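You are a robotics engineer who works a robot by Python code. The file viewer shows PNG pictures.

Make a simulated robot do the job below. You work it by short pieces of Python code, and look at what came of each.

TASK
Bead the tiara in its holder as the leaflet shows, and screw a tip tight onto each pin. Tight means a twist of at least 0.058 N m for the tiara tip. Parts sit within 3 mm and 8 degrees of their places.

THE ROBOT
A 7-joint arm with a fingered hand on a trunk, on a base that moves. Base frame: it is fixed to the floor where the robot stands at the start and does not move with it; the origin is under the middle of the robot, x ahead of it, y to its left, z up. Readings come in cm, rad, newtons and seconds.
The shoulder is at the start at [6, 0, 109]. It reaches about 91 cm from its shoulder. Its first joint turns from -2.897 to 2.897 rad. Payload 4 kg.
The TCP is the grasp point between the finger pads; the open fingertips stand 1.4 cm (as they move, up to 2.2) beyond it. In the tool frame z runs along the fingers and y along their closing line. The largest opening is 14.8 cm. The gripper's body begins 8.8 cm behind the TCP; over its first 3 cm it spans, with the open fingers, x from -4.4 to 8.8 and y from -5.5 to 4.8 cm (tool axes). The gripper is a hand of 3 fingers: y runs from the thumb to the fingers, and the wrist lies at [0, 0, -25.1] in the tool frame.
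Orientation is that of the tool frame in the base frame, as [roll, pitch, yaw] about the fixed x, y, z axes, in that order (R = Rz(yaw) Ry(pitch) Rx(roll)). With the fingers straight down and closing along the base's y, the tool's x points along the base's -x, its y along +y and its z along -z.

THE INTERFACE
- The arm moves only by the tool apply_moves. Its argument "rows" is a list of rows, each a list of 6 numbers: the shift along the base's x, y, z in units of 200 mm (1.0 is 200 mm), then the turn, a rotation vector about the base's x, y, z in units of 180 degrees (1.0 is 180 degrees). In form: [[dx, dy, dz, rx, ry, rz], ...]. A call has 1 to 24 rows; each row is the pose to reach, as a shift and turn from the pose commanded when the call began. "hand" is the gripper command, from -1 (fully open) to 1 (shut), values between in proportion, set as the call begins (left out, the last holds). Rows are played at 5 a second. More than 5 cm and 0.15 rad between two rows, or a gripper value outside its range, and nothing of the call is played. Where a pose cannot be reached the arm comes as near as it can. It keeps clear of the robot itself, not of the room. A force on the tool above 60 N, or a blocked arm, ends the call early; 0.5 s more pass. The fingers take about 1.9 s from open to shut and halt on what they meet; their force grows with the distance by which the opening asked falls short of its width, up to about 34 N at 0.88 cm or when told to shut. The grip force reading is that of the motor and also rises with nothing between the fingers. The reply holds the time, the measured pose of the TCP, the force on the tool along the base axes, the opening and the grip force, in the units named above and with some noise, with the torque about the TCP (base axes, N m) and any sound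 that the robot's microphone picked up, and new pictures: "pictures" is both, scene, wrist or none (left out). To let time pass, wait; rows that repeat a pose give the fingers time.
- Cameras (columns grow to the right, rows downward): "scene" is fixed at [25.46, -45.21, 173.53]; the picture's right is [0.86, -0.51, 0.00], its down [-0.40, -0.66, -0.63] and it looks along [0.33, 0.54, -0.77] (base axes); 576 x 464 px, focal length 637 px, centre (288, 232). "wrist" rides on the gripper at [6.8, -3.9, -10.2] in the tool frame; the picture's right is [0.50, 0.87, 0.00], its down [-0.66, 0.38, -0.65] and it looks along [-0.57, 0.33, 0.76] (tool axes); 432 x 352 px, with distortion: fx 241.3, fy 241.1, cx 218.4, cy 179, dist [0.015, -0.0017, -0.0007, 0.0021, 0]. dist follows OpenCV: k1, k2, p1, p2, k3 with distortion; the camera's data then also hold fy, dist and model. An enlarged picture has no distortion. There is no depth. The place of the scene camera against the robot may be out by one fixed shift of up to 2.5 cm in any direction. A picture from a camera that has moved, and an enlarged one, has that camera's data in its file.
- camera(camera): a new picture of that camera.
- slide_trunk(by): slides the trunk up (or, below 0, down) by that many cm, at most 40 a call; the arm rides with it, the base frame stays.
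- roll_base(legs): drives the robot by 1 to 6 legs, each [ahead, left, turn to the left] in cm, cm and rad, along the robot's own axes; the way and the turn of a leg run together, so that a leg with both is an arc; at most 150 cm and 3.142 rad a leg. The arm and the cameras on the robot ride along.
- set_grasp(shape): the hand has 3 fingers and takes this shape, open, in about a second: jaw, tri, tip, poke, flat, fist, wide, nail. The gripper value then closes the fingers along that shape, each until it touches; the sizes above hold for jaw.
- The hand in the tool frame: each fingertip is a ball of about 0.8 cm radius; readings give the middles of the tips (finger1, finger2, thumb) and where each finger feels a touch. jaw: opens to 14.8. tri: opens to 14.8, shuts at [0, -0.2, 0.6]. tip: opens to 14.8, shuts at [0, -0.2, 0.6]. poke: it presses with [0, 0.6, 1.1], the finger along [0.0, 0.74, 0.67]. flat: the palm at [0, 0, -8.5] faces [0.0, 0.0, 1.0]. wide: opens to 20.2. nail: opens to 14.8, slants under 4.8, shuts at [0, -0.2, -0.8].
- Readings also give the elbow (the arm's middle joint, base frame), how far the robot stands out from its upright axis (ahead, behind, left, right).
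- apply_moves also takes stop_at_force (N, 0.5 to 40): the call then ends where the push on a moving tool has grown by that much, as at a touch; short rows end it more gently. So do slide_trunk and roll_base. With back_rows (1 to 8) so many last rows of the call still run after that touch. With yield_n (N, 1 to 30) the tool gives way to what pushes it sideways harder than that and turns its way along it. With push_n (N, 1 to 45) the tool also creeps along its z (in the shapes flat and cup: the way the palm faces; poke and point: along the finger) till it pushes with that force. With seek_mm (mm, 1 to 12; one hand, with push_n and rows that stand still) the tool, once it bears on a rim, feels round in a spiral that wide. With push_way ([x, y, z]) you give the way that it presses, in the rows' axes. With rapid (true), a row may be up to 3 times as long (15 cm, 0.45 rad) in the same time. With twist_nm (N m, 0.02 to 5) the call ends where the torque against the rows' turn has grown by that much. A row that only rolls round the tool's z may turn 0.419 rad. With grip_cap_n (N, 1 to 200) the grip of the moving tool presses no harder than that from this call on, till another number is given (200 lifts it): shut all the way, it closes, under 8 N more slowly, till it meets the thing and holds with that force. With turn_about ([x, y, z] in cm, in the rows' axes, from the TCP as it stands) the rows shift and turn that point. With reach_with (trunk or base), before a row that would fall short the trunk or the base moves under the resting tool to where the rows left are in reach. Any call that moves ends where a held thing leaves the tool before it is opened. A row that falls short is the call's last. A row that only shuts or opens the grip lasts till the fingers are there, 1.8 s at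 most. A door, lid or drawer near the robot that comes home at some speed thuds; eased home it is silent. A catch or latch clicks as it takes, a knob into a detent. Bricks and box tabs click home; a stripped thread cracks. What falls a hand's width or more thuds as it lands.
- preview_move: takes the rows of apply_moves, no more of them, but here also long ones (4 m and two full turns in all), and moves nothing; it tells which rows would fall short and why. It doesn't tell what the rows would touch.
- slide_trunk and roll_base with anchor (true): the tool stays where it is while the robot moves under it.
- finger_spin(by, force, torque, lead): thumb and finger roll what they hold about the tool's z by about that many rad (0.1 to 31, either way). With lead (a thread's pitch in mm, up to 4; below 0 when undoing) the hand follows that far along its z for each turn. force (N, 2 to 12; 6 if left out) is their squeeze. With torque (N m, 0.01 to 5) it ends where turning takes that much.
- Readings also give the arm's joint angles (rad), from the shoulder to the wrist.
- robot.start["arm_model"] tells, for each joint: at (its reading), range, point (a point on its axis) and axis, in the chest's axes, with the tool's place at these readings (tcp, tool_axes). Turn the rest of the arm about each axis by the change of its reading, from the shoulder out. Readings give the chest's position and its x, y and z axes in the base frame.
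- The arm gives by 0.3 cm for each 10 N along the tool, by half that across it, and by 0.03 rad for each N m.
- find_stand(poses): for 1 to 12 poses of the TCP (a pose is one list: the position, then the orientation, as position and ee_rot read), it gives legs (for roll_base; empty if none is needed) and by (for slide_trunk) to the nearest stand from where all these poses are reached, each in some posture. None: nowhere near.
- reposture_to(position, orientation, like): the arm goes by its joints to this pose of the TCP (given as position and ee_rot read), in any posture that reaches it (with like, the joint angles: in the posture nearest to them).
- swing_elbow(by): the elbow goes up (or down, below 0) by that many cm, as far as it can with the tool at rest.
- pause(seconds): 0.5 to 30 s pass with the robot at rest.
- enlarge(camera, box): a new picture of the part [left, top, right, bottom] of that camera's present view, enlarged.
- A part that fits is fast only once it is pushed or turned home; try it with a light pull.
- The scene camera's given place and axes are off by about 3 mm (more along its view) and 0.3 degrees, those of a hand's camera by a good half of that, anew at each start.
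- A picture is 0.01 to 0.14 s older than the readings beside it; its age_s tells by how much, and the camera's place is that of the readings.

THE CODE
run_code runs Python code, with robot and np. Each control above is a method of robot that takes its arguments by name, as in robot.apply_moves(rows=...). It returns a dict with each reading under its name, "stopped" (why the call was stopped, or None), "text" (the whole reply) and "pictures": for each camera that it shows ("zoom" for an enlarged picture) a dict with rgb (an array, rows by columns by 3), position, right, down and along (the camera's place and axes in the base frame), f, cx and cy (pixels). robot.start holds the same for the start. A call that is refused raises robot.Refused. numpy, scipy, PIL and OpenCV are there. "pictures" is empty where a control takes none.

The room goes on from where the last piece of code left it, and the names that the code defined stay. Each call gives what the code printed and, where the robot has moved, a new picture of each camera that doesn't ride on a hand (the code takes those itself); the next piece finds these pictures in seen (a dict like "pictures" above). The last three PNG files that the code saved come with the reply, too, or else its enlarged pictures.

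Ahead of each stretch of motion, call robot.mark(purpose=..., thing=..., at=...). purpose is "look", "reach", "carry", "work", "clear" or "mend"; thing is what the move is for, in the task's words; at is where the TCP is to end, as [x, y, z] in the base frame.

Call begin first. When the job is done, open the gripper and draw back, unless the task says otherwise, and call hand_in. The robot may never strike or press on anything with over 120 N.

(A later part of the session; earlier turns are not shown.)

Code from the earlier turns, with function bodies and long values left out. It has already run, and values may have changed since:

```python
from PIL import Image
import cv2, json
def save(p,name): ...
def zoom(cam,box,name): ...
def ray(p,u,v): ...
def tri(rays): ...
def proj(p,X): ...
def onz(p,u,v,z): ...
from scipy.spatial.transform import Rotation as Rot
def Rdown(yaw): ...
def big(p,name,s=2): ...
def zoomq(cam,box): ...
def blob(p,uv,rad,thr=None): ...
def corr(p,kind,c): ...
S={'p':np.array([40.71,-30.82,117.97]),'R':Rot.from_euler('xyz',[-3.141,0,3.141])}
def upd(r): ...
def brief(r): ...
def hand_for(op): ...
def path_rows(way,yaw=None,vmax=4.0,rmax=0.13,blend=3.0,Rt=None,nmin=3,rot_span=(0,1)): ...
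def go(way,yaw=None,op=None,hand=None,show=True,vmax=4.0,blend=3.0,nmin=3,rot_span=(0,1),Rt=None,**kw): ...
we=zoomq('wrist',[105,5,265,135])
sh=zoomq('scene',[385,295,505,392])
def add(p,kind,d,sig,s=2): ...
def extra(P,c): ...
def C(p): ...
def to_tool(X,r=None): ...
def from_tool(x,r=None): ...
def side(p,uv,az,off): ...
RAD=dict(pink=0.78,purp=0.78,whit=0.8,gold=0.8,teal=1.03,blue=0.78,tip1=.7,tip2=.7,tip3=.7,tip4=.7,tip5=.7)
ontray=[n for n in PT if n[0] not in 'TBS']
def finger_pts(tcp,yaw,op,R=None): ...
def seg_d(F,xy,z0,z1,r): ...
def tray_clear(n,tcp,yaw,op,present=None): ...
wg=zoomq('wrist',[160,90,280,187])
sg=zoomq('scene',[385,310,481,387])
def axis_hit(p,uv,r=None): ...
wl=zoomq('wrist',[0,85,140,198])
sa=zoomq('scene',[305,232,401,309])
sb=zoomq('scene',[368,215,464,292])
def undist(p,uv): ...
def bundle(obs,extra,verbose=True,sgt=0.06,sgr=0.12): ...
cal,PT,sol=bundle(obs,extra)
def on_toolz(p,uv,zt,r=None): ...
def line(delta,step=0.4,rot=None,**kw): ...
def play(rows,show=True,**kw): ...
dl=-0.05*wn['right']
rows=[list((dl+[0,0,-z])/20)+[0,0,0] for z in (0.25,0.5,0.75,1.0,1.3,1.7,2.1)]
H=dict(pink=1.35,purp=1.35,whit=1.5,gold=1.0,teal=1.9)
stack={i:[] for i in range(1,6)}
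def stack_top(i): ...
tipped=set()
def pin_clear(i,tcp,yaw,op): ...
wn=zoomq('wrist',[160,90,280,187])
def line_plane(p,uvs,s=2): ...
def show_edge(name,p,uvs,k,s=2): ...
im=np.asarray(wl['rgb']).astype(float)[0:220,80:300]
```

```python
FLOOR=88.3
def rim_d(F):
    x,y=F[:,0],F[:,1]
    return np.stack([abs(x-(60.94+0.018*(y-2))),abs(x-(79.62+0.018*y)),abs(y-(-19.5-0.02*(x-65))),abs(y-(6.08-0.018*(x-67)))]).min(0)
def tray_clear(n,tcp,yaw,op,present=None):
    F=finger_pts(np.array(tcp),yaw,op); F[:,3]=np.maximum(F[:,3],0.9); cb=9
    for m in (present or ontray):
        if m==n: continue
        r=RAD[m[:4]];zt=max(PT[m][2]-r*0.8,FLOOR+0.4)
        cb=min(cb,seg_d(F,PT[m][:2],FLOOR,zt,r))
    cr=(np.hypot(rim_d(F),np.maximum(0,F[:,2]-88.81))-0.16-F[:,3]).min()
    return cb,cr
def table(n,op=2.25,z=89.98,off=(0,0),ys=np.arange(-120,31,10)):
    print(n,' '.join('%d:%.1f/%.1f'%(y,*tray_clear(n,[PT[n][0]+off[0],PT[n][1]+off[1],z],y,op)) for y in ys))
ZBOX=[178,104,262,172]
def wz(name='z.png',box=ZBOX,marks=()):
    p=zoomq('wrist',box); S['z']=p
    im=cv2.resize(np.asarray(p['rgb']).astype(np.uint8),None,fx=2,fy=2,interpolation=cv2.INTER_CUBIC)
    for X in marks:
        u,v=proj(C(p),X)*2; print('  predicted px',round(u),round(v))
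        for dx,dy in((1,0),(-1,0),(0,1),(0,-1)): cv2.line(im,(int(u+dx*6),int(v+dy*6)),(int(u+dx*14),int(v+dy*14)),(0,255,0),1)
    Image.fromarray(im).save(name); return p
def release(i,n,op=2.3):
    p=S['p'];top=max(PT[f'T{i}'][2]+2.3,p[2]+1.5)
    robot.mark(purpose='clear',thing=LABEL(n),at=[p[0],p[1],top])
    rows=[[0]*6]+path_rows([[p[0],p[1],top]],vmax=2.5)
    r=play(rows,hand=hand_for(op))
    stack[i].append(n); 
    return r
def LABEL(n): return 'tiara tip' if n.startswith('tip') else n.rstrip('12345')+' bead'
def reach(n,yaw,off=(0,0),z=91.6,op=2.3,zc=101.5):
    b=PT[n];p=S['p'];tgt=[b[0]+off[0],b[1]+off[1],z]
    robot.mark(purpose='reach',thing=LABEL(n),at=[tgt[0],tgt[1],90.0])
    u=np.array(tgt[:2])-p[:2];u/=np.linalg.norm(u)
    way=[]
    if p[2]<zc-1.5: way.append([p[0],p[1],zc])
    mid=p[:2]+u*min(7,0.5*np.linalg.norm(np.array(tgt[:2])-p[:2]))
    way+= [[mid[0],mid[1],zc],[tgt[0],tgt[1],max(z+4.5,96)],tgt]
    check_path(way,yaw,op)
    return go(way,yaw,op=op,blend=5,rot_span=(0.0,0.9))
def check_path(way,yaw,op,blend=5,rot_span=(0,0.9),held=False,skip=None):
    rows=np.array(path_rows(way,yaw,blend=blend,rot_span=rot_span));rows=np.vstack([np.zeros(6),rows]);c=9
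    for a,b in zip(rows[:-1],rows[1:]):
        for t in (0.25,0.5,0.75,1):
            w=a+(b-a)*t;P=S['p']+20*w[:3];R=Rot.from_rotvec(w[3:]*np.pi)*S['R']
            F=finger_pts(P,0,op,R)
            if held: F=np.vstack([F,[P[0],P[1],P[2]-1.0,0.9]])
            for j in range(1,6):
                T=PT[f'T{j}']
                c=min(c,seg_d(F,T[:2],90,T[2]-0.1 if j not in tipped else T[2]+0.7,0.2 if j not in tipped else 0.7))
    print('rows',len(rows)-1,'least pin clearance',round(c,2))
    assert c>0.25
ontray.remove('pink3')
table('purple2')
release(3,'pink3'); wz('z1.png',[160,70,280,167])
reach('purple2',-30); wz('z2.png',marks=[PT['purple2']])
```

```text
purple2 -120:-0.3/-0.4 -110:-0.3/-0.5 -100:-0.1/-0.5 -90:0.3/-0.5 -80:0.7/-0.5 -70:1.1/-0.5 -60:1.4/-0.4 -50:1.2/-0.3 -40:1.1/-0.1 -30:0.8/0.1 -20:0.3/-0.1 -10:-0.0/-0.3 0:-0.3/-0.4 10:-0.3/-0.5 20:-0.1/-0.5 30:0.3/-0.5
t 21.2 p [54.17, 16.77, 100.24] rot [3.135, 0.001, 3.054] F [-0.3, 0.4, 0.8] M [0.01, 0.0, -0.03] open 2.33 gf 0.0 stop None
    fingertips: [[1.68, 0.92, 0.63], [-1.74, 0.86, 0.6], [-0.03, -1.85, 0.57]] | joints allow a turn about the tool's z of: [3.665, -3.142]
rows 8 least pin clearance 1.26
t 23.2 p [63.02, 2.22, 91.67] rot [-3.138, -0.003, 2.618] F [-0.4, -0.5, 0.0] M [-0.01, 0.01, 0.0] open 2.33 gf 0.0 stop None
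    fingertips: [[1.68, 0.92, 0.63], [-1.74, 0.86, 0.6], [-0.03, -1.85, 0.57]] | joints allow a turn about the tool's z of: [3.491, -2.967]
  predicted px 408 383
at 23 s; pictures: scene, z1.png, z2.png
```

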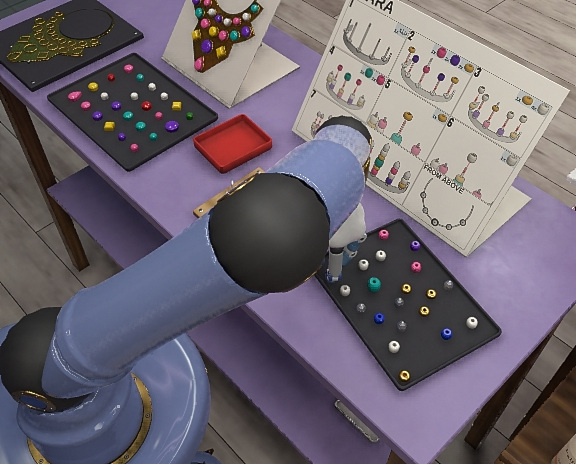

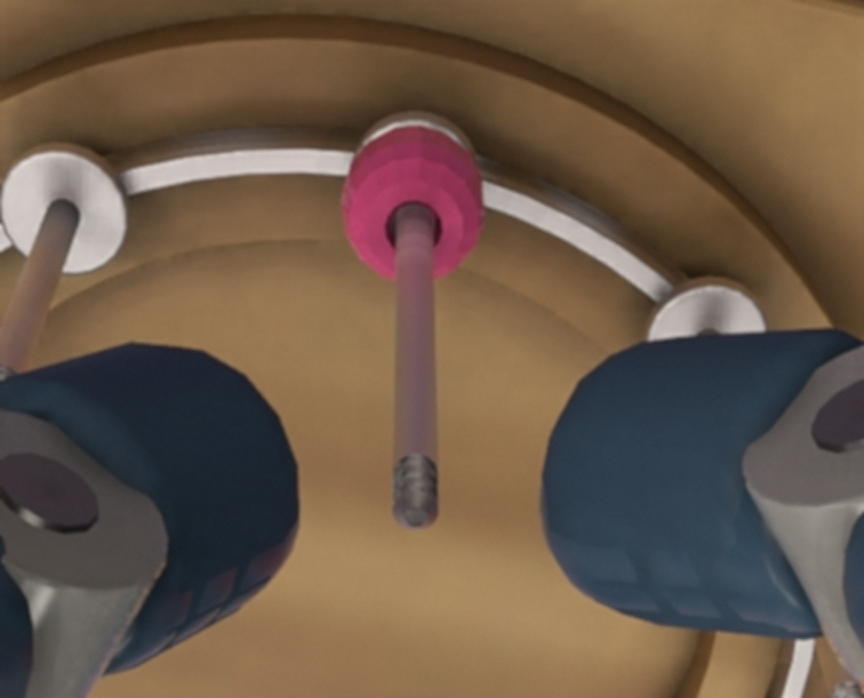

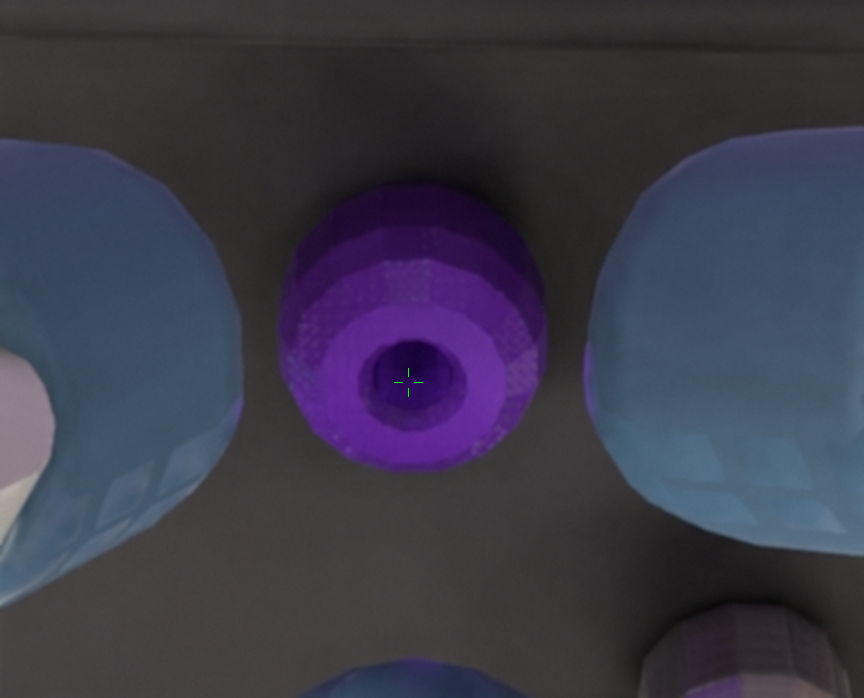

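```python
CH=np.array([0.05,-0.02,0.4])
HELD={}
def descend(n,uv=None,off=(0,0),z=90.0):
    b=PT[n].copy()
    if uv is not None: b=onz(C(S['z']),uv[0]/2,uv[1]/2,PT[n][2])
    d=b-from_tool(CH); d[:2]+=off; dz=z-S['p'][2]
    print('bead seen',b.round(2),'shift',d[:2].round(2))
    fr=[0.25,0.5,0.72,0.88,1.0]
    rows=[[d[0]*min(1,f*2)/20,d[1]*min(1,f*2)/20,dz*f/20,0,0,0] for f in fr]
    return play(rows,stop_at_force=2.5)
def grip(n,cap=8,dz=0.0):
    r=play([[0,0,dz/20,0,0,0]],hand=1.0,grip_cap_n=cap)
    HELD.clear();HELD.update(n=n,zt=r['position'][2]-PT[n][2])
    print('held top at tool z',round(HELD['zt'],2))
    return r
def carry(n,i,yaw,gap=1.25,h=None):
    T=PT[f'T{i}'];p=S['p'];h=h or H[n[:4]]
    zh=T[2]+gap+h+HELD['zt']
    c=Rdown(np.radians(yaw)).apply(CH)
    tgt=[T[0]-c[0],T[1]-c[1],zh]
    robot.mark(purpose='carry',thing=LABEL(n),at=[tgt[0],tgt[1],stack_top(i)+h+HELD['zt']])
    zc=max(zh+1.2,101.6 if i<=2 else 99.5)
    way=[[p[0],p[1],zc],[tgt[0],tgt[1],zc],tgt]
    check_path(way,yaw,1.4,blend=5,rot_span=(0.1,0.95),held=True)
    r=go(way,yaw,blend=5,rot_span=(0.1,0.95))
    if n in ontray: ontray.remove(n)
    wz('z.png',marks=[T,from_tool([CH[0],CH[1],HELD['zt']])])
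    return r
r=descend('purple2',(413,386))
if not r['stopped']:
    r=grip('purple2')
    if 0.9<r['opening']<1.6: carry('purple2',4,10)
```

```text
bead seen [62.96  2.35 89.64] shift [-0.    0.13]
t 24.4 p [62.94, 2.51, 90.03] rot [-3.138, -0.001, 2.618] F [0.7, -0.4, 0.5] M [-0.03, 0.04, -0.01] open 2.34 gf 0.0 stop None
    fingertips: [[1.62, 0.95, 0.52], [-1.74, 0.86, 0.6], [-0.03, -1.85, 0.57]] | touch: [[2.31, 0.7, 0.79], -, [0.54, -2.74, 0.9]] | joints allow a turn about the tool's z of: [3.491, -2.967]
t 25.1 p [62.96, 2.49, 90.11] rot [-3.138, -0.001, 2.618] F [0.2, 1.1, 1.6] M [-0.01, -0.02, 0.0] open 1.17 gf 1.5 stop None
    mean force: [0.14, 0.32, 0.29] | fingertips: [[1.11, 0.69, 0.6], [-1.26, 0.83, 0.7], [-0.06, -1.53, 0.61]] | touch: [[0.6, 0.4, 0.71], [-0.66, 0.37, 0.66], [-0.13, -0.93, 0.76]] | joints allow a turn about the tool's z of: [3.491, -2.967]
held top at tool z 0.47
rows 9 least pin clearance 1.07
t 27.4 p [56.4, 13.34, 98.59] rot [3.14, 0.001, -2.965] F [0.2, 0.0, -0.4] M [0.02, 0.0, -0.05] open 1.16 gf 5.8 stop None
    fingertips: [[1.06, 0.67, 0.49], [-1.11, 0.7, 0.58], [0.04, -1.44, 0.61]] | touch: [[0.52, 0.33, 0.64], [-0.74, 0.38, 0.77], [-0.1, -0.91, 0.7]] | joints allow a turn about the tool's z of: [4.014, -2.793]
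  predicted px 449 306
  predicted px 441 550
at 27 s; pictures: scene, z.png
```

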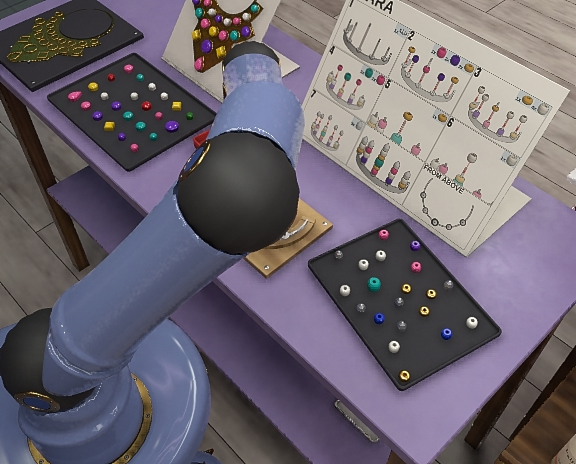

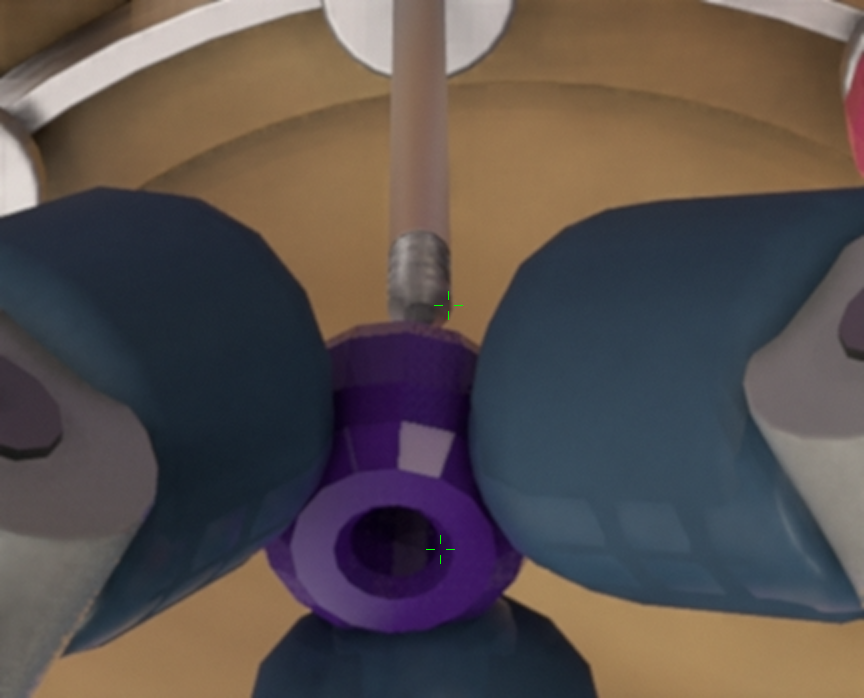

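```python
def offset(i,uvb,uvp,zpin=None):
    p=S['z']
    bt=on_toolz(p,np.array(uvb)/2,HELD['zt']); bw=from_tool(bt)
    pw=onz(C(p),uvp[0]/2,uvp[1]/2,zpin or PT[f'T{i}'][2])
    d=(pw-bw)[:2]; print('bead in tool',bt.round(2),'pin',pw.round(2),'vs',PT[f'T{i}'].round(2),'shift',d.round(2))
    return d
def thread(n,i,uvb,uvp,F=3.5):
    d=offset(i,uvb,uvp); h=H[n[:4]]; p=S['p'].copy()
    z_touch=PT[f'T{i}'][2]+h+HELD['zt']; z_end=stack_top(i)+h+HELD['zt']+0.12
    zs=[p[2]-0.3,p[2]-0.65,z_touch+0.25,z_touch-0.05,z_touch-0.35,z_touch-0.7]
    zs=[z for z in zs if z>z_end]
    k=max(1,int(np.ceil((zs[-1]-z_end)/0.5))); zs+=list(np.linspace(zs[-1],z_end,k+1)[1:])
    fr=[0.7]+[1]*len(zs)
    rows=[[d[0]*f/20,d[1]*f/20,(z-p[2])/20,0,0,0] for z,f in zip(zs,fr)]
    print('clear',round(pin_clear(i,[p[0]+d[0],p[1]+d[1],z_end],np.degrees((S['R']*Rdown(0).inv()).as_rotvec()[2]),2.3),2),'touch z',round(z_touch,2),'end z',round(z_end,2))
    r=play(rows,stop_at_force=F); HELD['z_end']=z_end
    wz('z1.png')
    return r
r=thread('purple2',4,(394,551),(419,314))
```

```text
bead in tool [-0.08 -0.23  0.47] pin [56.47 13.26 95.58] vs [56.31 13.36 95.58] shift [-0.05  0.14]
clear 1.04 touch z 97.41 end z 92.78
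t 30.6 p [56.31, 13.53, 92.76] rot [3.14, 0.001, -2.966] F [0.3, -1.3, 0.3] M [0.02, -0.01, -0.01] open 1.09 gf 6.2 stop None
    fingertips: [[1.06, 0.67, 0.49], [-1.11, 0.7, 0.58], [0.04, -1.44, 0.61]] | touch: [[0.63, 0.26, 0.63], [-0.63, 0.3, 0.86], [-0.06, -0.87, 0.88]] | joints allow a turn about the tool's z of: [3.84, -2.793]
at 31 s; pictures: scene, z1.png
```

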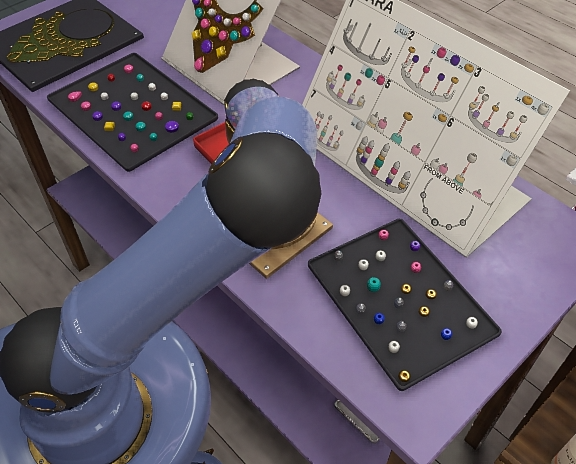

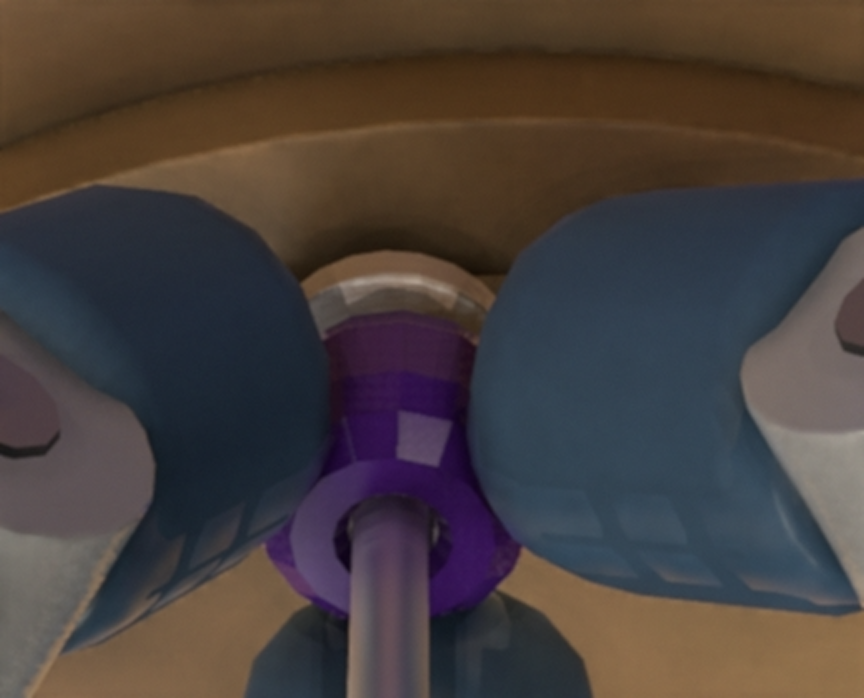

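```python
def tray_clear(n,tcp,yaw,op,present=None):
    F=finger_pts(np.array(tcp),yaw,op); F[:,3]=np.maximum(F[:,3],0.9); cb=9
    for m in (present or ontray):
        if m==n: continue
        r=RAD[m[:4]];zt=max(PT[m][2]-r*0.8,FLOOR+0.4)
        cb=min(cb,seg_d(F,PT[m][:2],FLOOR,zt,r))
    cr=(np.hypot(np.maximum(0,rim_d(F)-0.2),np.maximum(0,F[:,2]-89.08))-F[:,3]).min()
    return cb,cr
print(tray_clear('purple2',[62.94,2.51,90.03],-30,2.3))
for n in ('gold1','gold2','gold3'): table(n,z=89.85)
for o in (0,-0.25,-0.4): table('purple1',off=(o,0),z=90.15,op=2.1,ys=[-40,-30,-20,-10,0,10,20,30,40,-90])
for i in (1,2,5): print(i,[(y,round(pin_clear(i,[*PT[f'T{i}'][:2],92.5],y,2.3),1)) for y in range(-120,41,10)])
```

```text
(np.float64(0.6156240913038198), np.float64(-0.04012296426353146))
gold1 -120:0.3/4.0 -110:0.4/4.4 -100:0.4/4.8 -90:0.0/5.2 -80:-0.4/4.7 -70:-0.8/4.3 -60:-1.0/4.0 -50:-0.8/3.7 -40:-0.5/3.6 -30:-0.1/3.6 -20:0.3/3.6 -10:0.3/3.8 0:0.3/4.0 10:0.4/4.4 20:0.4/4.8 30:0.0/5.2
gold2 -120:0.3/1.7 -110:0.6/1.9 -100:0.8/2.3 -90:0.5/2.6 -80:0.2/2.2 -70:0.0/1.9 -60:-0.1/1.6 -50:-0.4/1.5 -40:-0.7/1.4 -30:-0.7/1.3 -20:-0.5/1.4 -10:-0.2/1.5 0:0.3/1.7 10:0.6/1.9 20:0.8/2.3 30:0.5/2.6
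gold3 -120:-0.1/4.1 -110:-0.1/4.3 -100:0.1/4.5 -90:0.2/4.7 -80:0.2/4.8 -70:0.4/4.4 -60:0.7/4.0 -50:0.5/3.8 -40:0.1/3.7 -30:-0.2/3.6 -20:-0.3/3.7 -10:-0.1/3.9 0:-0.1/4.1 10:-0.1/4.3 20:0.1/4.5 30:0.2/4.7
purple1 -40:0.5/-0.4 -30:0.6/-0.4 -20:0.7/-0.4 -10:1.0/-0.4 0:1.4/-0.4 10:1.7/-0.4 20:1.8/-0.4 30:1.9/-0.3 40:1.6/-0.4 -90:1.9/-0.3
purple1 -40:0.5/-0.4 -30:0.4/-0.4 -20:0.6/-0.4 -10:0.8/-0.4 0:1.2/-0.4 10:1.5/-0.4 20:1.6/-0.2 30:1.7/-0.1 40:1.6/-0.3 -90:1.7/-0.1
purple1 -40:0.4/-0.4 -30:0.4/-0.4 -20:0.5/-0.4 -10:0.7/-0.4 0:1.0/-0.4 10:1.4/-0.3 20:1.5/-0.1 30:1.6/0.1 40:1.6/-0.1 -90:1.6/0.1
1 [(-120, np.float64(1.3)), (-110, np.float64(1.8)), (-100, np.float64(2.1)), (-90, np.float64(1.9)), (-80, np.float64(1.5)), (-70, np.float64(0.9)), (-60, np.float64(0.2)), (-50, np.float64(-0.5)), (-40, np.float64(-1.2)), (-30, np.float64(-0.7)), (-20, np.float64(-0.0)), (-10, np.float64(0.7)), (0, np.float64(1.3)), (10, np.float64(1.8)), (20, np.float64(2.1)), (30, np.float64(1.9)), (40, np.float64(1.5))]
2 [(-120, np.float64(-1.0)), (-110, np.float64(-0.3)), (-100, np.float64(-0.8)), (-90, np.float64(-0.5)), (-80, np.float64(0.1)), (-70, np.float64(0.7)), (-60, np.float64(1.3)), (-50, np.float64(1.3)), (-40, np.float64(0.9)), (-30, np.float64(0.5)), (-20, np.float64(-0.2)), (-10, np.float64(-0.9)), (0, np.float64(-1.0)), (10, np.float64(-0.3)), (20, np.float64(-0.8)), (30, np.float64(-0.5)), (40, np.float64(0.1))]
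5 [(-120, np.float64(-1.0)), (-110, np.float64(-0.9)), (-100, np.float64(-0.2)), (-90, np.float64(0.5)), (-80, np.float64(1.2)), (-70, np.float64(1.7)), (-60, np.float64(2.0)), (-50, np.float64(2.0)), (-40, np.float64(1.6)), (-30, np.float64(1.0)), (-20, np.float64(0.4)), (-10, np.float64(-0.3)), (0, np.float64(-1.0)), (10, np.float64(-0.9)), (20, np.float64(-0.2)), (30, np.float64(0.5)), (40, np.float64(1.2))]
at 31 s; pictures: none, as the robot has not moved
```

```python
release(4,'purple2')
reach('gold3',-60,z=91.8); wz('z2.png',marks=[PT['gold3']])
```

```text
t 32.6 p [56.35, 13.55, 97.94] rot [3.138, 0.003, -2.966] F [-0.8, -0.4, -0.4] M [0.01, -0.02, -0.04] open 2.27 gf 0.0 stop None
    fingertips: [[1.63, 0.88, 0.53], [-1.79, 0.89, 0.59], [-0.01, -2.0, 0.61]] | joints allow a turn about the tool's z of: [4.014, -2.793]
rows 15 least pin clearance 1.4
t 36.0 p [71.64, -10.81, 91.8] rot [-3.134, -0.003, 2.093] F [0.3, 0.3, -0.7] M [0.01, 0.04, 0.01] open 2.27 gf 0.2 stop None
    fingertips: [[1.63, 0.88, 0.53], [-1.79, 0.89, 0.59], [-0.01, -2.0, 0.61]] | joints allow a turn about the tool's z of: [3.316, -3.142]
  predicted px 407 348
at 36 s; pictures: scene, z2.png
```

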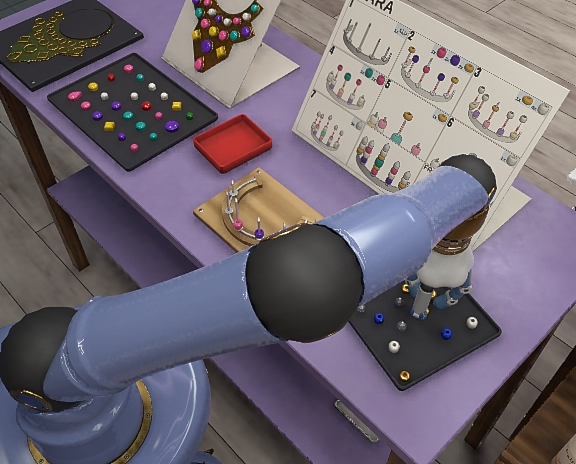

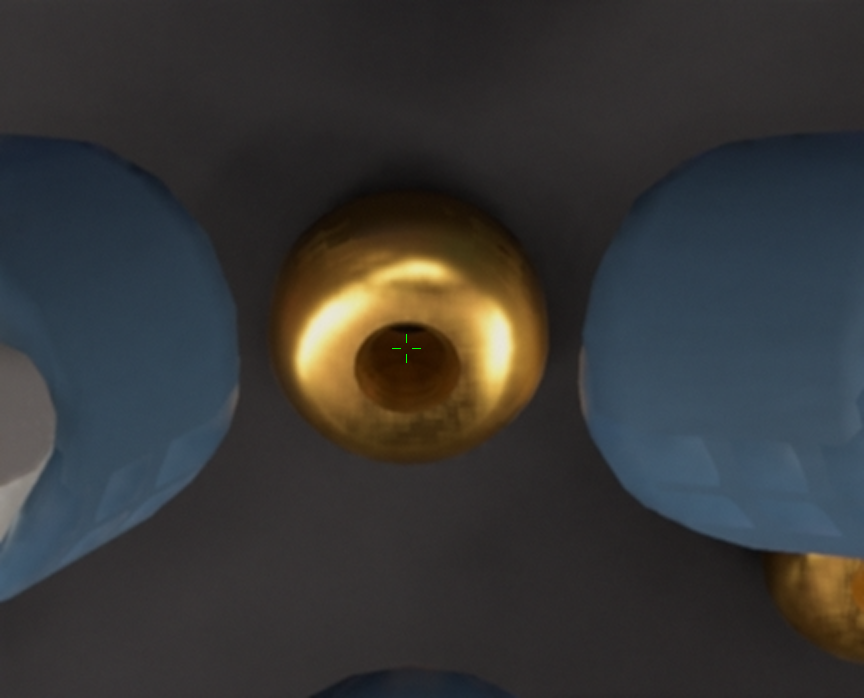

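```python
def descend(n,uv=None,off=(0,0),z=90.0,F=2.5):
    b=PT[n].copy()
    if uv is not None: b=onz(C(S['z']),uv[0]/2,uv[1]/2,PT[n][2])
    d=b-from_tool(CH); d[:2]+=off; dz=z-S['p'][2]
    print('bead seen',b.round(2),'shift',d[:2].round(2))
    fr=[0.25,0.5,0.7,0.85,0.94,1.0]
    rows=[[d[0]*min(1,f*2)/20,d[1]*min(1,f*2)/20,dz*f/20,0,0,0] for f in fr]
    return play(rows,stop_at_force=F)
def grip(n,cap=8,dz=0.0):
    r=play([[0,0,dz/20,0,0,0]]*2,hand=1.0,grip_cap_n=cap)
    HELD.clear();HELD.update(n=n,zt=r['position'][2]-PT[n][2])
    print('held top at tool z',round(HELD['zt'],2))
    return r
r=descend('gold3',(408,367),z=89.8,F=2.0)
r=grip('gold3'); wz('z1.png')
```

```text
bead seen [ 71.58 -11.    89.26] shift [-0.02 -0.22]
t 37.8 p [71.47, -11.18, 89.91] rot [-3.133, -0.005, 2.095] F [0.4, 0.4, 1.3] M [-0.01, 0.02, 0.0] open 2.32 gf 0.1 stop stopped in row 6: the force on the tool changed by as much as was asked; the commanded pose now lies on the row's line, as far along as the tool got
    fingertips: [[1.63, 0.88, 0.53], [-1.79, 0.89, 0.59], [0.04, -2.04, 0.55]] | touch: [-, -, [-0.14, -2.1, 1.48]] | joints allow a turn about the tool's z of: [3.316, -3.142] | stopped in row 6: the force on the tool changed by as much as was asked; the commanded pose now lies on the row's line, as far along as the tool got
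t 39.2 p [71.47, -11.17, 89.95] rot [-3.137, -0.003, 2.095] F [-0.5, 0.5, 2.7] M [-0.04, 0.01, -0.01] open 1.07 gf 5.1 stop None
    mean force: [0.1, -0.17, 1.73] | fingertips: [[1.22, 0.7, 0.57], [-1.2, 0.76, 0.53], [0.0, -1.08, 0.6]] | touch: [[0.69, 0.4, 0.8], [-0.63, 0.48, 0.77], [0.04, -0.58, 0.83]] | joints allow a turn about the tool's z of: [3.316, -3.142]
held top at tool z 0.69
at 39 s; pictures: scene, z1.png
```

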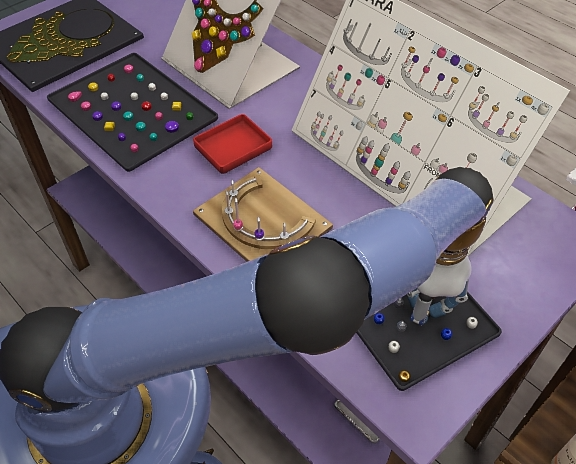

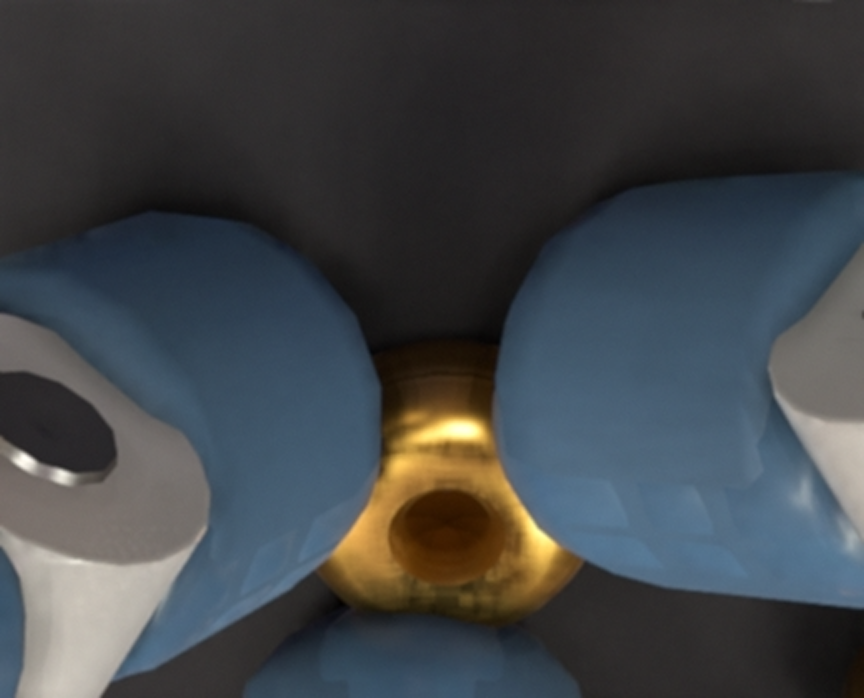

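```python
T=PT['T5'];robot.mark(purpose='carry',thing='gold bead',at=[T[0],T[1],92.6])
r=play([[0,0,z/20,0,0,0] for z in (0.3,0.8,1.4)]); wz('z1.png')
```

```text
t 40.4 p [71.53, -10.91, 90.86] rot [-3.134, -0.004, 2.097] F [-0.7, 0.1, -0.1] M [0.0, -0.01, 0.02] open 0.0 gf 3.1 stop stopped in row 3: the held thing left the tool; the commanded pose is now the measured one
    fingertips: [[0.79, 0.52, 0.61], [-0.77, 0.55, 0.58], [-0.04, -0.64, 0.59]] | joints allow a turn about the tool's z of: [3.316, -3.142] | stopped in row 3: the held thing left the tool; the commanded pose is now the measured one
at 40 s; pictures: scene, z1.png
```

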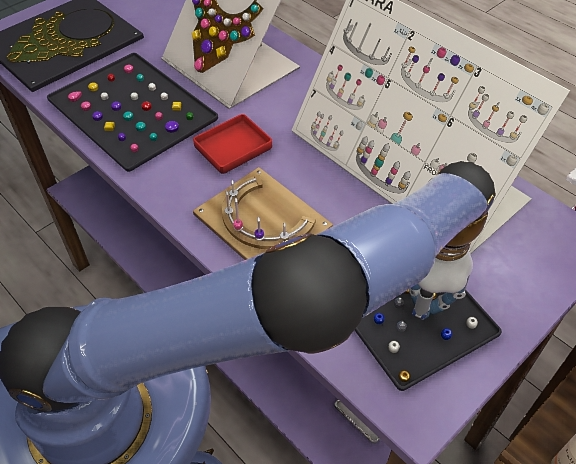

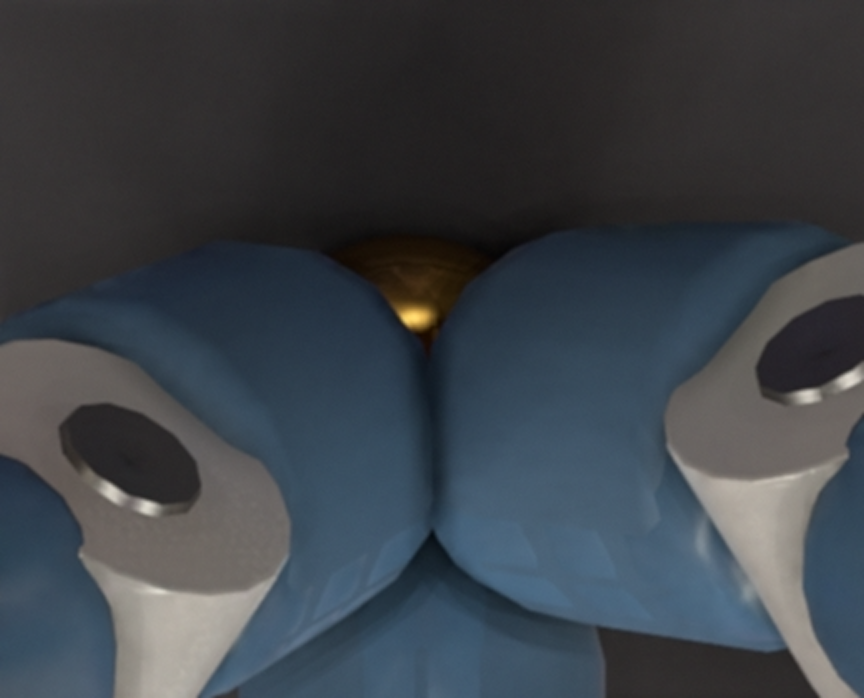

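```python
p=S['p'].copy()
robot.mark(purpose='mend',thing='gold bead',at=[p[0],p[1],93.6])
r=go([[p[0],p[1],93.6]],vmax=1.5,op=2.6)
r=upd(robot.set_grasp(shape='nail'));brief(r)
wz('z2.png',marks=[PT['gold3']])
r=play([[0,0,-0.6/20,0,0,0],[0,0,-1.2/20,0,0,0],[0,0,-1.2/20,0,0,0]],hand=hand_for(2.6),pictures='wrist')
w7=r['pictures']['wrist'];big(w7,'w7.png');r7=r
s7=zoomq('scene',[395,262,491,339]);big(s7,'s7.png')
```

```text
t 41.4 p [71.43, -11.07, 93.69] rot [-3.136, -0.004, 2.096] F [0.7, 1.0, -0.1] M [-0.03, 0.01, -0.03] open 2.46 gf 0.1 stop None
    fingertips: [[1.82, 1.03, 0.59], [-1.77, 1.14, 0.59], [0.02, -2.12, 0.59]] | joints allow a turn about the tool's z of: [3.316, -3.142]
t 42.3 p [71.43, -11.07, 93.66] rot [-3.135, -0.003, 2.098] F [-0.5, 0.7, 0.9] M [0.0, -0.03, -0.01] open 13.92 gf 0.0 stop None
    fingertips: [[6.88, 4.02, 0.7], [-6.99, 4.0, 0.73], [0.01, -8.15, 0.59]]
  predicted px 434 204
t 43.5 p [71.37, -11.18, 92.61] rot [-3.133, -0.002, 2.096] F [-0.4, 0.2, -0.6] M [0.01, 0.02, -0.01] open 9.76 gf 0.0 stop None
    fingertips: [[4.35, 2.44, 0.58], [-4.47, 2.64, 0.57], [0.07, -5.74, 0.6]] | joints allow a turn about the tool's z of: [3.316, -3.142]
at 44 s; pictures: scene, z2.png, w7.png, s7.png
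```

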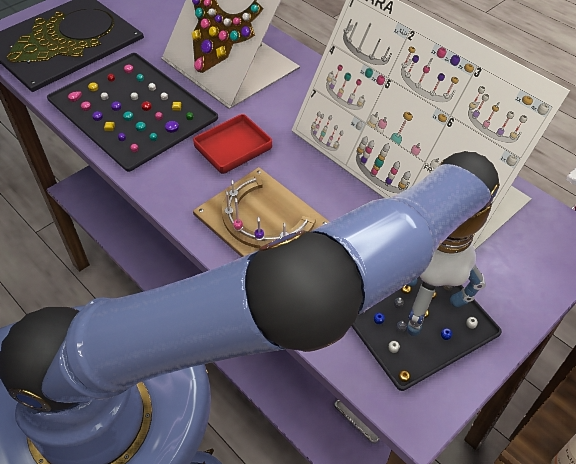

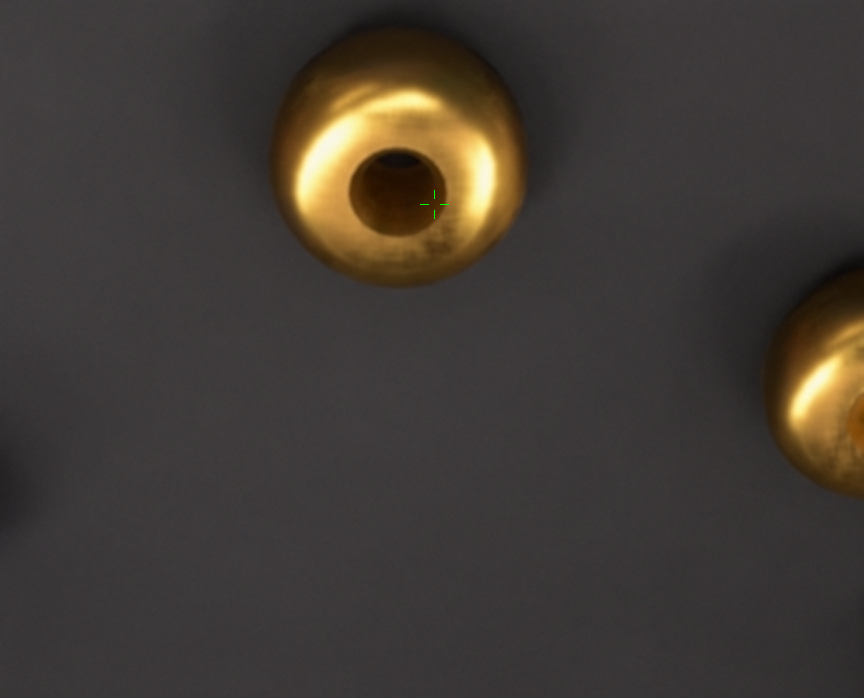

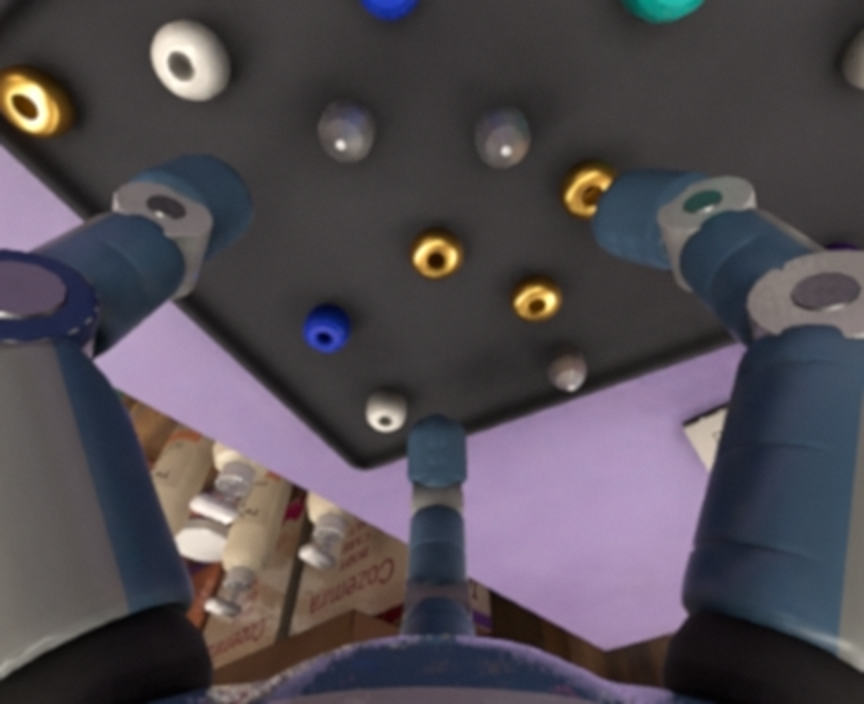

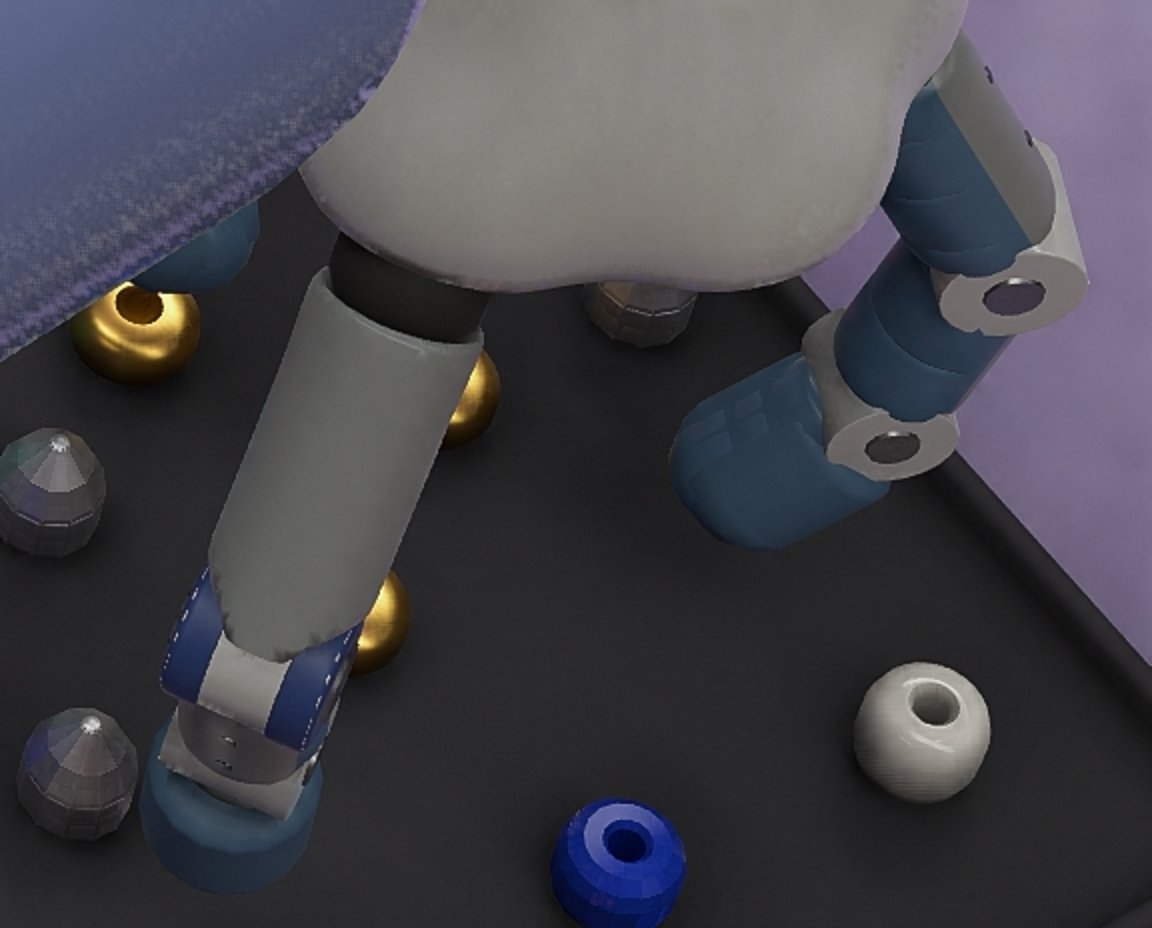

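```python
r=play([[0,0,0,0,0,0]],hand=hand_for(2.6),pictures='wrist')
w7=r['pictures']['wrist'];big(w7,'w7.png');r7=r
wz('z2.png',[160,90,280,187],marks=[PT['gold3']])
s7=zoomq('scene',[395,262,491,339]);big(s7,'s7.png')
```

```text
t 45.3 p [71.37, -11.17, 92.61] rot [-3.133, -0.002, 2.096] F [1.0, -0.2, -0.5] M [-0.02, -0.02, 0.0] open 2.55 gf 0.1 stop None
    mean force: [-0.28, 0.36, 0.23] | fingertips: [[1.84, 0.99, -0.76], [-1.71, 1.0, -0.81], [0.0, -2.06, -0.79]] | joints allow a turn about the tool's z of: [3.316, -3.142]
  predicted px 448 300
at 45 s; pictures: scene, w7.png, z2.png, s7.png
```

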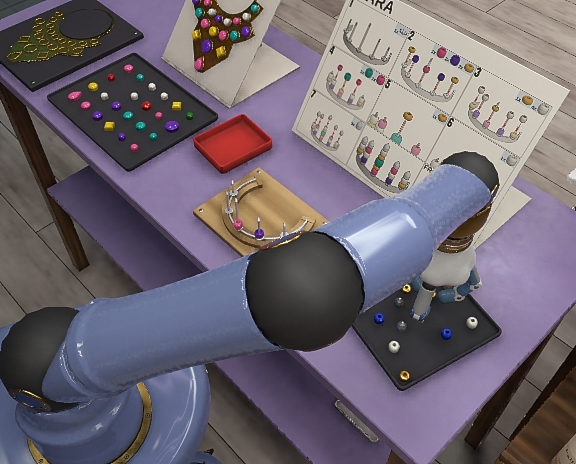

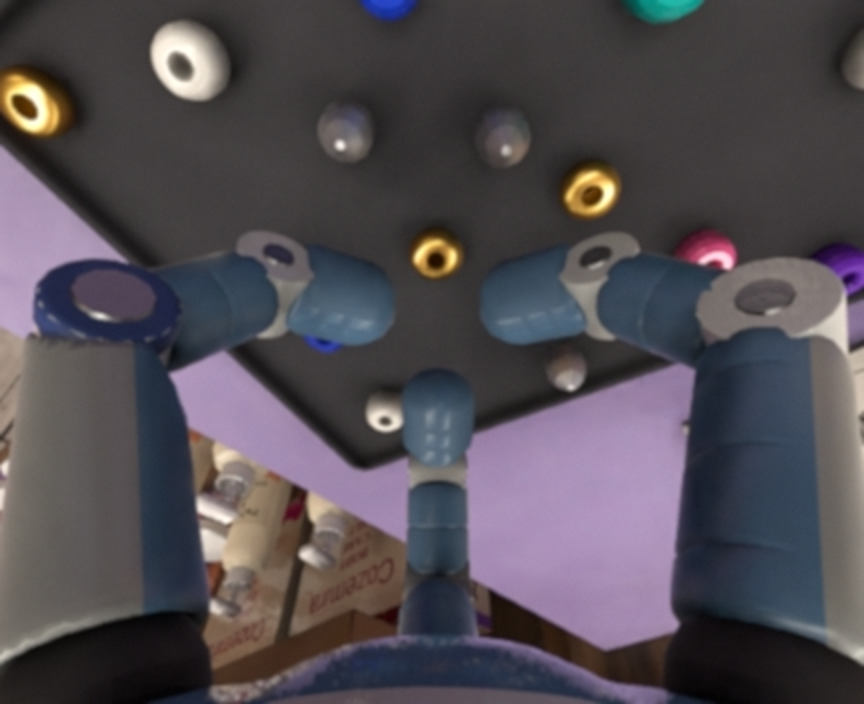

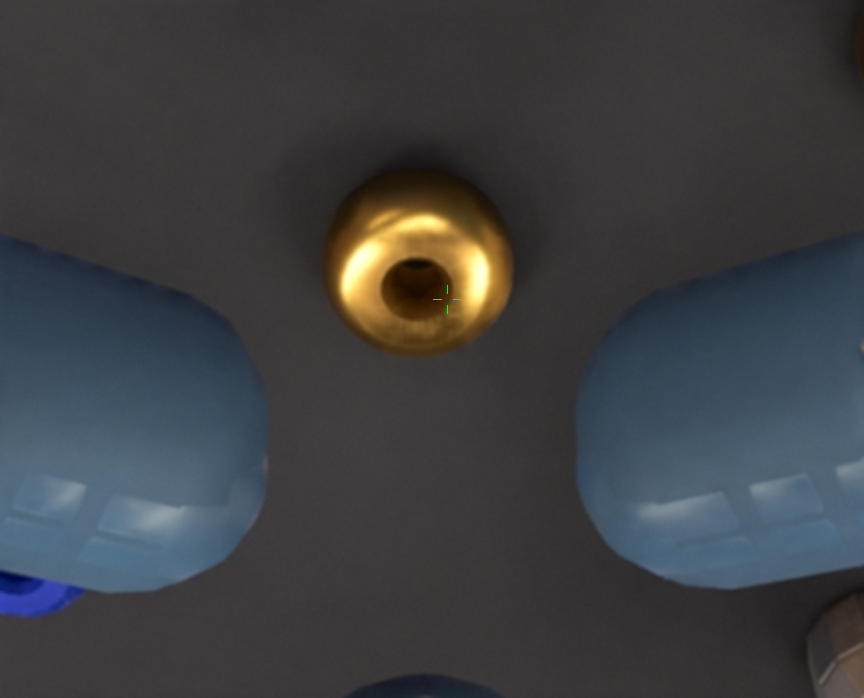

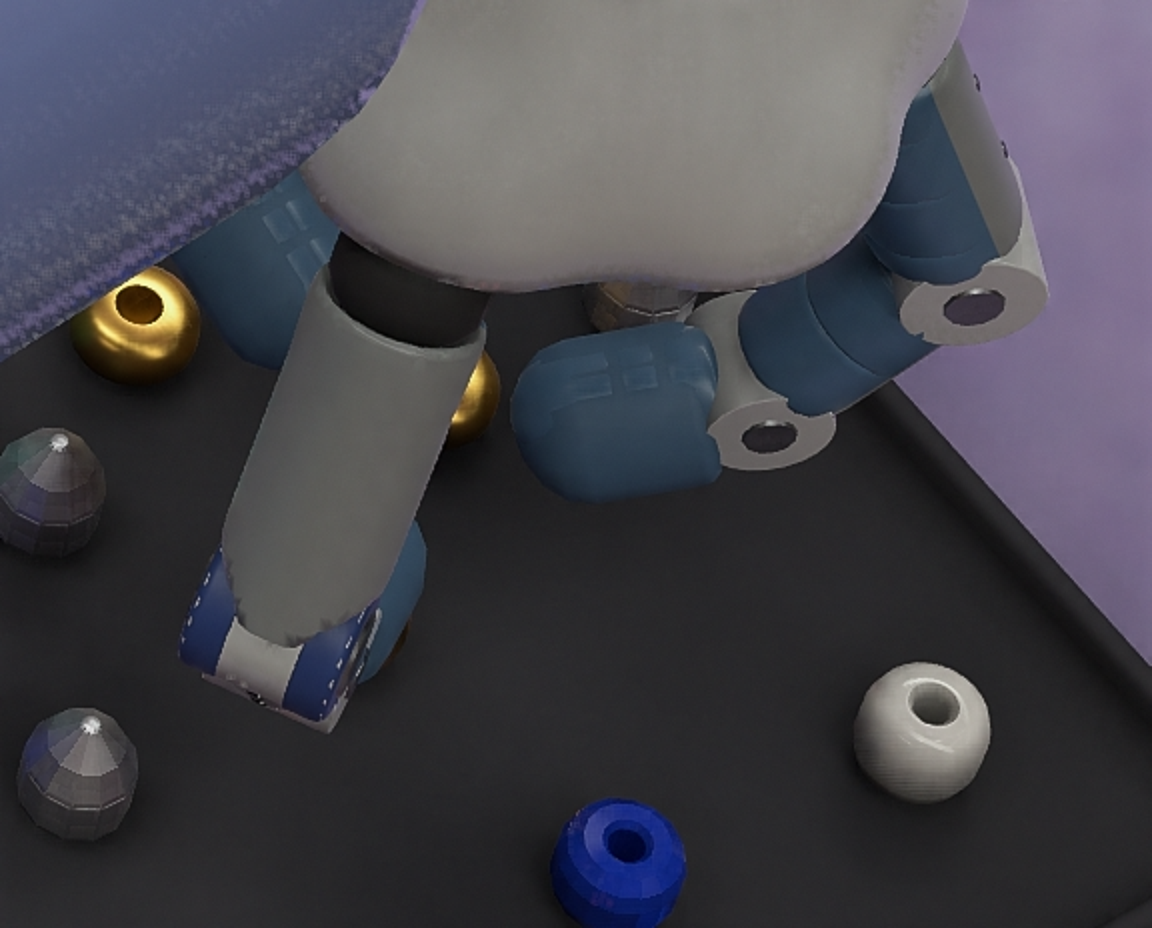

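```python
for off in (0.9,1.0,1.1):
  print(off)
  print('f1',side(w7,(298,128.5),np.radians(30),off),side(w7,(382.5,148.5),np.radians(30),off))
  print('th',side(w7,(139.5,128),np.radians(-90),off),side(w7,(56.5,147.5),np.radians(-90),off))
  print('f2 scene',side(s7,(385,218.5),np.radians(150),off),side(s7,(487,153.5),np.radians(150),off))
g=onz(C(S['z']),416.5/2,289.5/2,PT['gold3'][2]);print(g)
MODE={'m':'nail'}
def finger_pts(tcp,yaw,op,R=None):
    rb=op/2+0.8; R=R or Rdown(np.radians(yaw))
    if MODE['m']=='tip': key=np.array([[rb,0.6,0.82],[rb+1.45,-1.1,1.05],[4.3+0.42*rb,-4.0,1.2],[3.6,-8.7,1.2]])
    else: key=np.array([[rb,-0.8,0.9],[rb+2.05,-1.5,1.0],[5.0+0.42*rb,-4.2,1.2],[3.6,-8.7,1.2]])
    t=np.linspace(0,3,31);k=np.stack([np.interp(t,range(4),key[:,j]) for j in range(3)],1)
    out=[]
    for az in np.radians([30,150,270]):
        out.append(np.c_[R.apply(np.c_[k[:,0]*np.cos(az),k[:,0]*np.sin(az),k[:,1]])+tcp,k[:,2]])
    return np.vstack(out)
for n in ('gold1','gold2','gold3'): table(n,z=88.5,op=2.4,ys=np.arange(-120,1,5))
```

```text
0.9
f1 [ 4.24 -1.45] [ 6.01 -4.23]
th [ 4.19 -1.32] [ 6.   -4.11]
f2 scene [ 4.02 -1.49] [ 5.87 -4.23]
1.0
f1 [ 4.23 -1.6 ] [ 5.97 -4.33]
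th [ 4.19 -1.47] [ 5.96 -4.21]
f2 scene [ 3.97 -1.65] [ 5.81 -4.38]
1.1
f1 [ 4.22 -1.75] [ 5.94 -4.43]
th [ 4.18 -1.62] [ 5.92 -4.31]
f2 scene [ 3.92 -1.8 ] [ 5.76 -4.53]
[ 71.24013848 -11.12743328  89.26131516]
gold1 -120:-0.7/3.0 -115:-0.7/3.2 -110:-0.6/3.4 -105:-0.3/3.7 -100:-0.1/4.0 -95:-0.1/4.3 -90:-0.3/4.5 -85:-0.4/4.2 -80:-0.6/3.9 -75:-0.8/3.6 -70:-1.1/3.3 -65:-1.3/3.1 -60:-1.5/2.9 -55:-1.4/2.8 -50:-1.1/2.7 -45:-0.9/2.6 -40:-0.6/2.5 -35:-0.4/2.4 -30:-0.1/2.4 -25:-0.0/2.5 -20:-0.3/2.5 -15:-0.6/2.6 -10:-0.7/2.7 -5:-0.8/2.8 0:-0.7/3.0
gold2 -120:-0.2/0.7 -115:-0.0/0.8 -110:-0.1/1.0 -105:-0.3/1.3 -100:-0.2/1.5 -95:-0.1/1.8 -90:0.1/1.9 -85:0.2/1.7 -80:-0.0/1.4 -75:-0.3/1.2 -70:-0.4/1.0 -65:-0.6/0.8 -60:-0.7/0.6 -55:-0.7/0.5 -50:-0.7/0.4 -45:-1.0/0.3 -40:-1.2/0.3 -35:-1.4/0.2 -30:-1.4/0.2 -25:-1.1/0.3 -20:-0.9/0.3 -15:-0.6/0.3 -10:-0.5/0.4 -5:-0.4/0.5 0:-0.2/0.7
gold3 -120:-0.7/3.1 -115:-0.7/3.1 -110:-0.6/3.2 -105:-0.5/3.3 -100:-0.3/3.4 -95:-0.6/3.5 -90:-0.9/3.7 -85:-0.9/3.9 -80:-0.8/4.0 -75:-0.6/3.7 -70:-0.3/3.4 -65:-0.3/3.2 -60:-0.3/3.0 -55:-0.2/2.9 -50:-0.1/2.7 -45:-0.1/2.6 -40:-0.4/2.6 -35:-0.7/2.5 -30:-1.0/2.5 -25:-1.2/2.5 -20:-1.3/2.6 -15:-1.1/2.7 -10:-0.8/2.8 -5:-0.6/2.9 0:-0.7/3.1
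at 45 s; pictures: none, as the robot has not moved
```

```python
PT['gold3'][:2]=g[:2]
c=Rdown(np.radians(-50)).apply(CH)
robot.mark(purpose='mend',thing='gold bead',at=[g[0],g[1],88.5])
r=go([[g[0]-c[0],g[1]-c[1],90.2]],-50,vmax=1.2)
wz('z2.png',[160,100,280,197],marks=[PT['gold3']])
```

```text
t 46.2 p [71.44, -11.13, 90.01] rot [3.138, -0.004, 2.266] F [-0.2, -0.2, 0.0] M [-0.01, 0.01, 0.0] open 2.54 gf 0.1 stop None
    fingertips: [[1.84, 0.99, -0.76], [-1.71, 1.0, -0.81], [0.0, -2.06, -0.79]] | joints allow a turn about the tool's z of: [3.491, -2.967]
  predicted px 408 402
at 46 s; pictures: scene, z2.png
```

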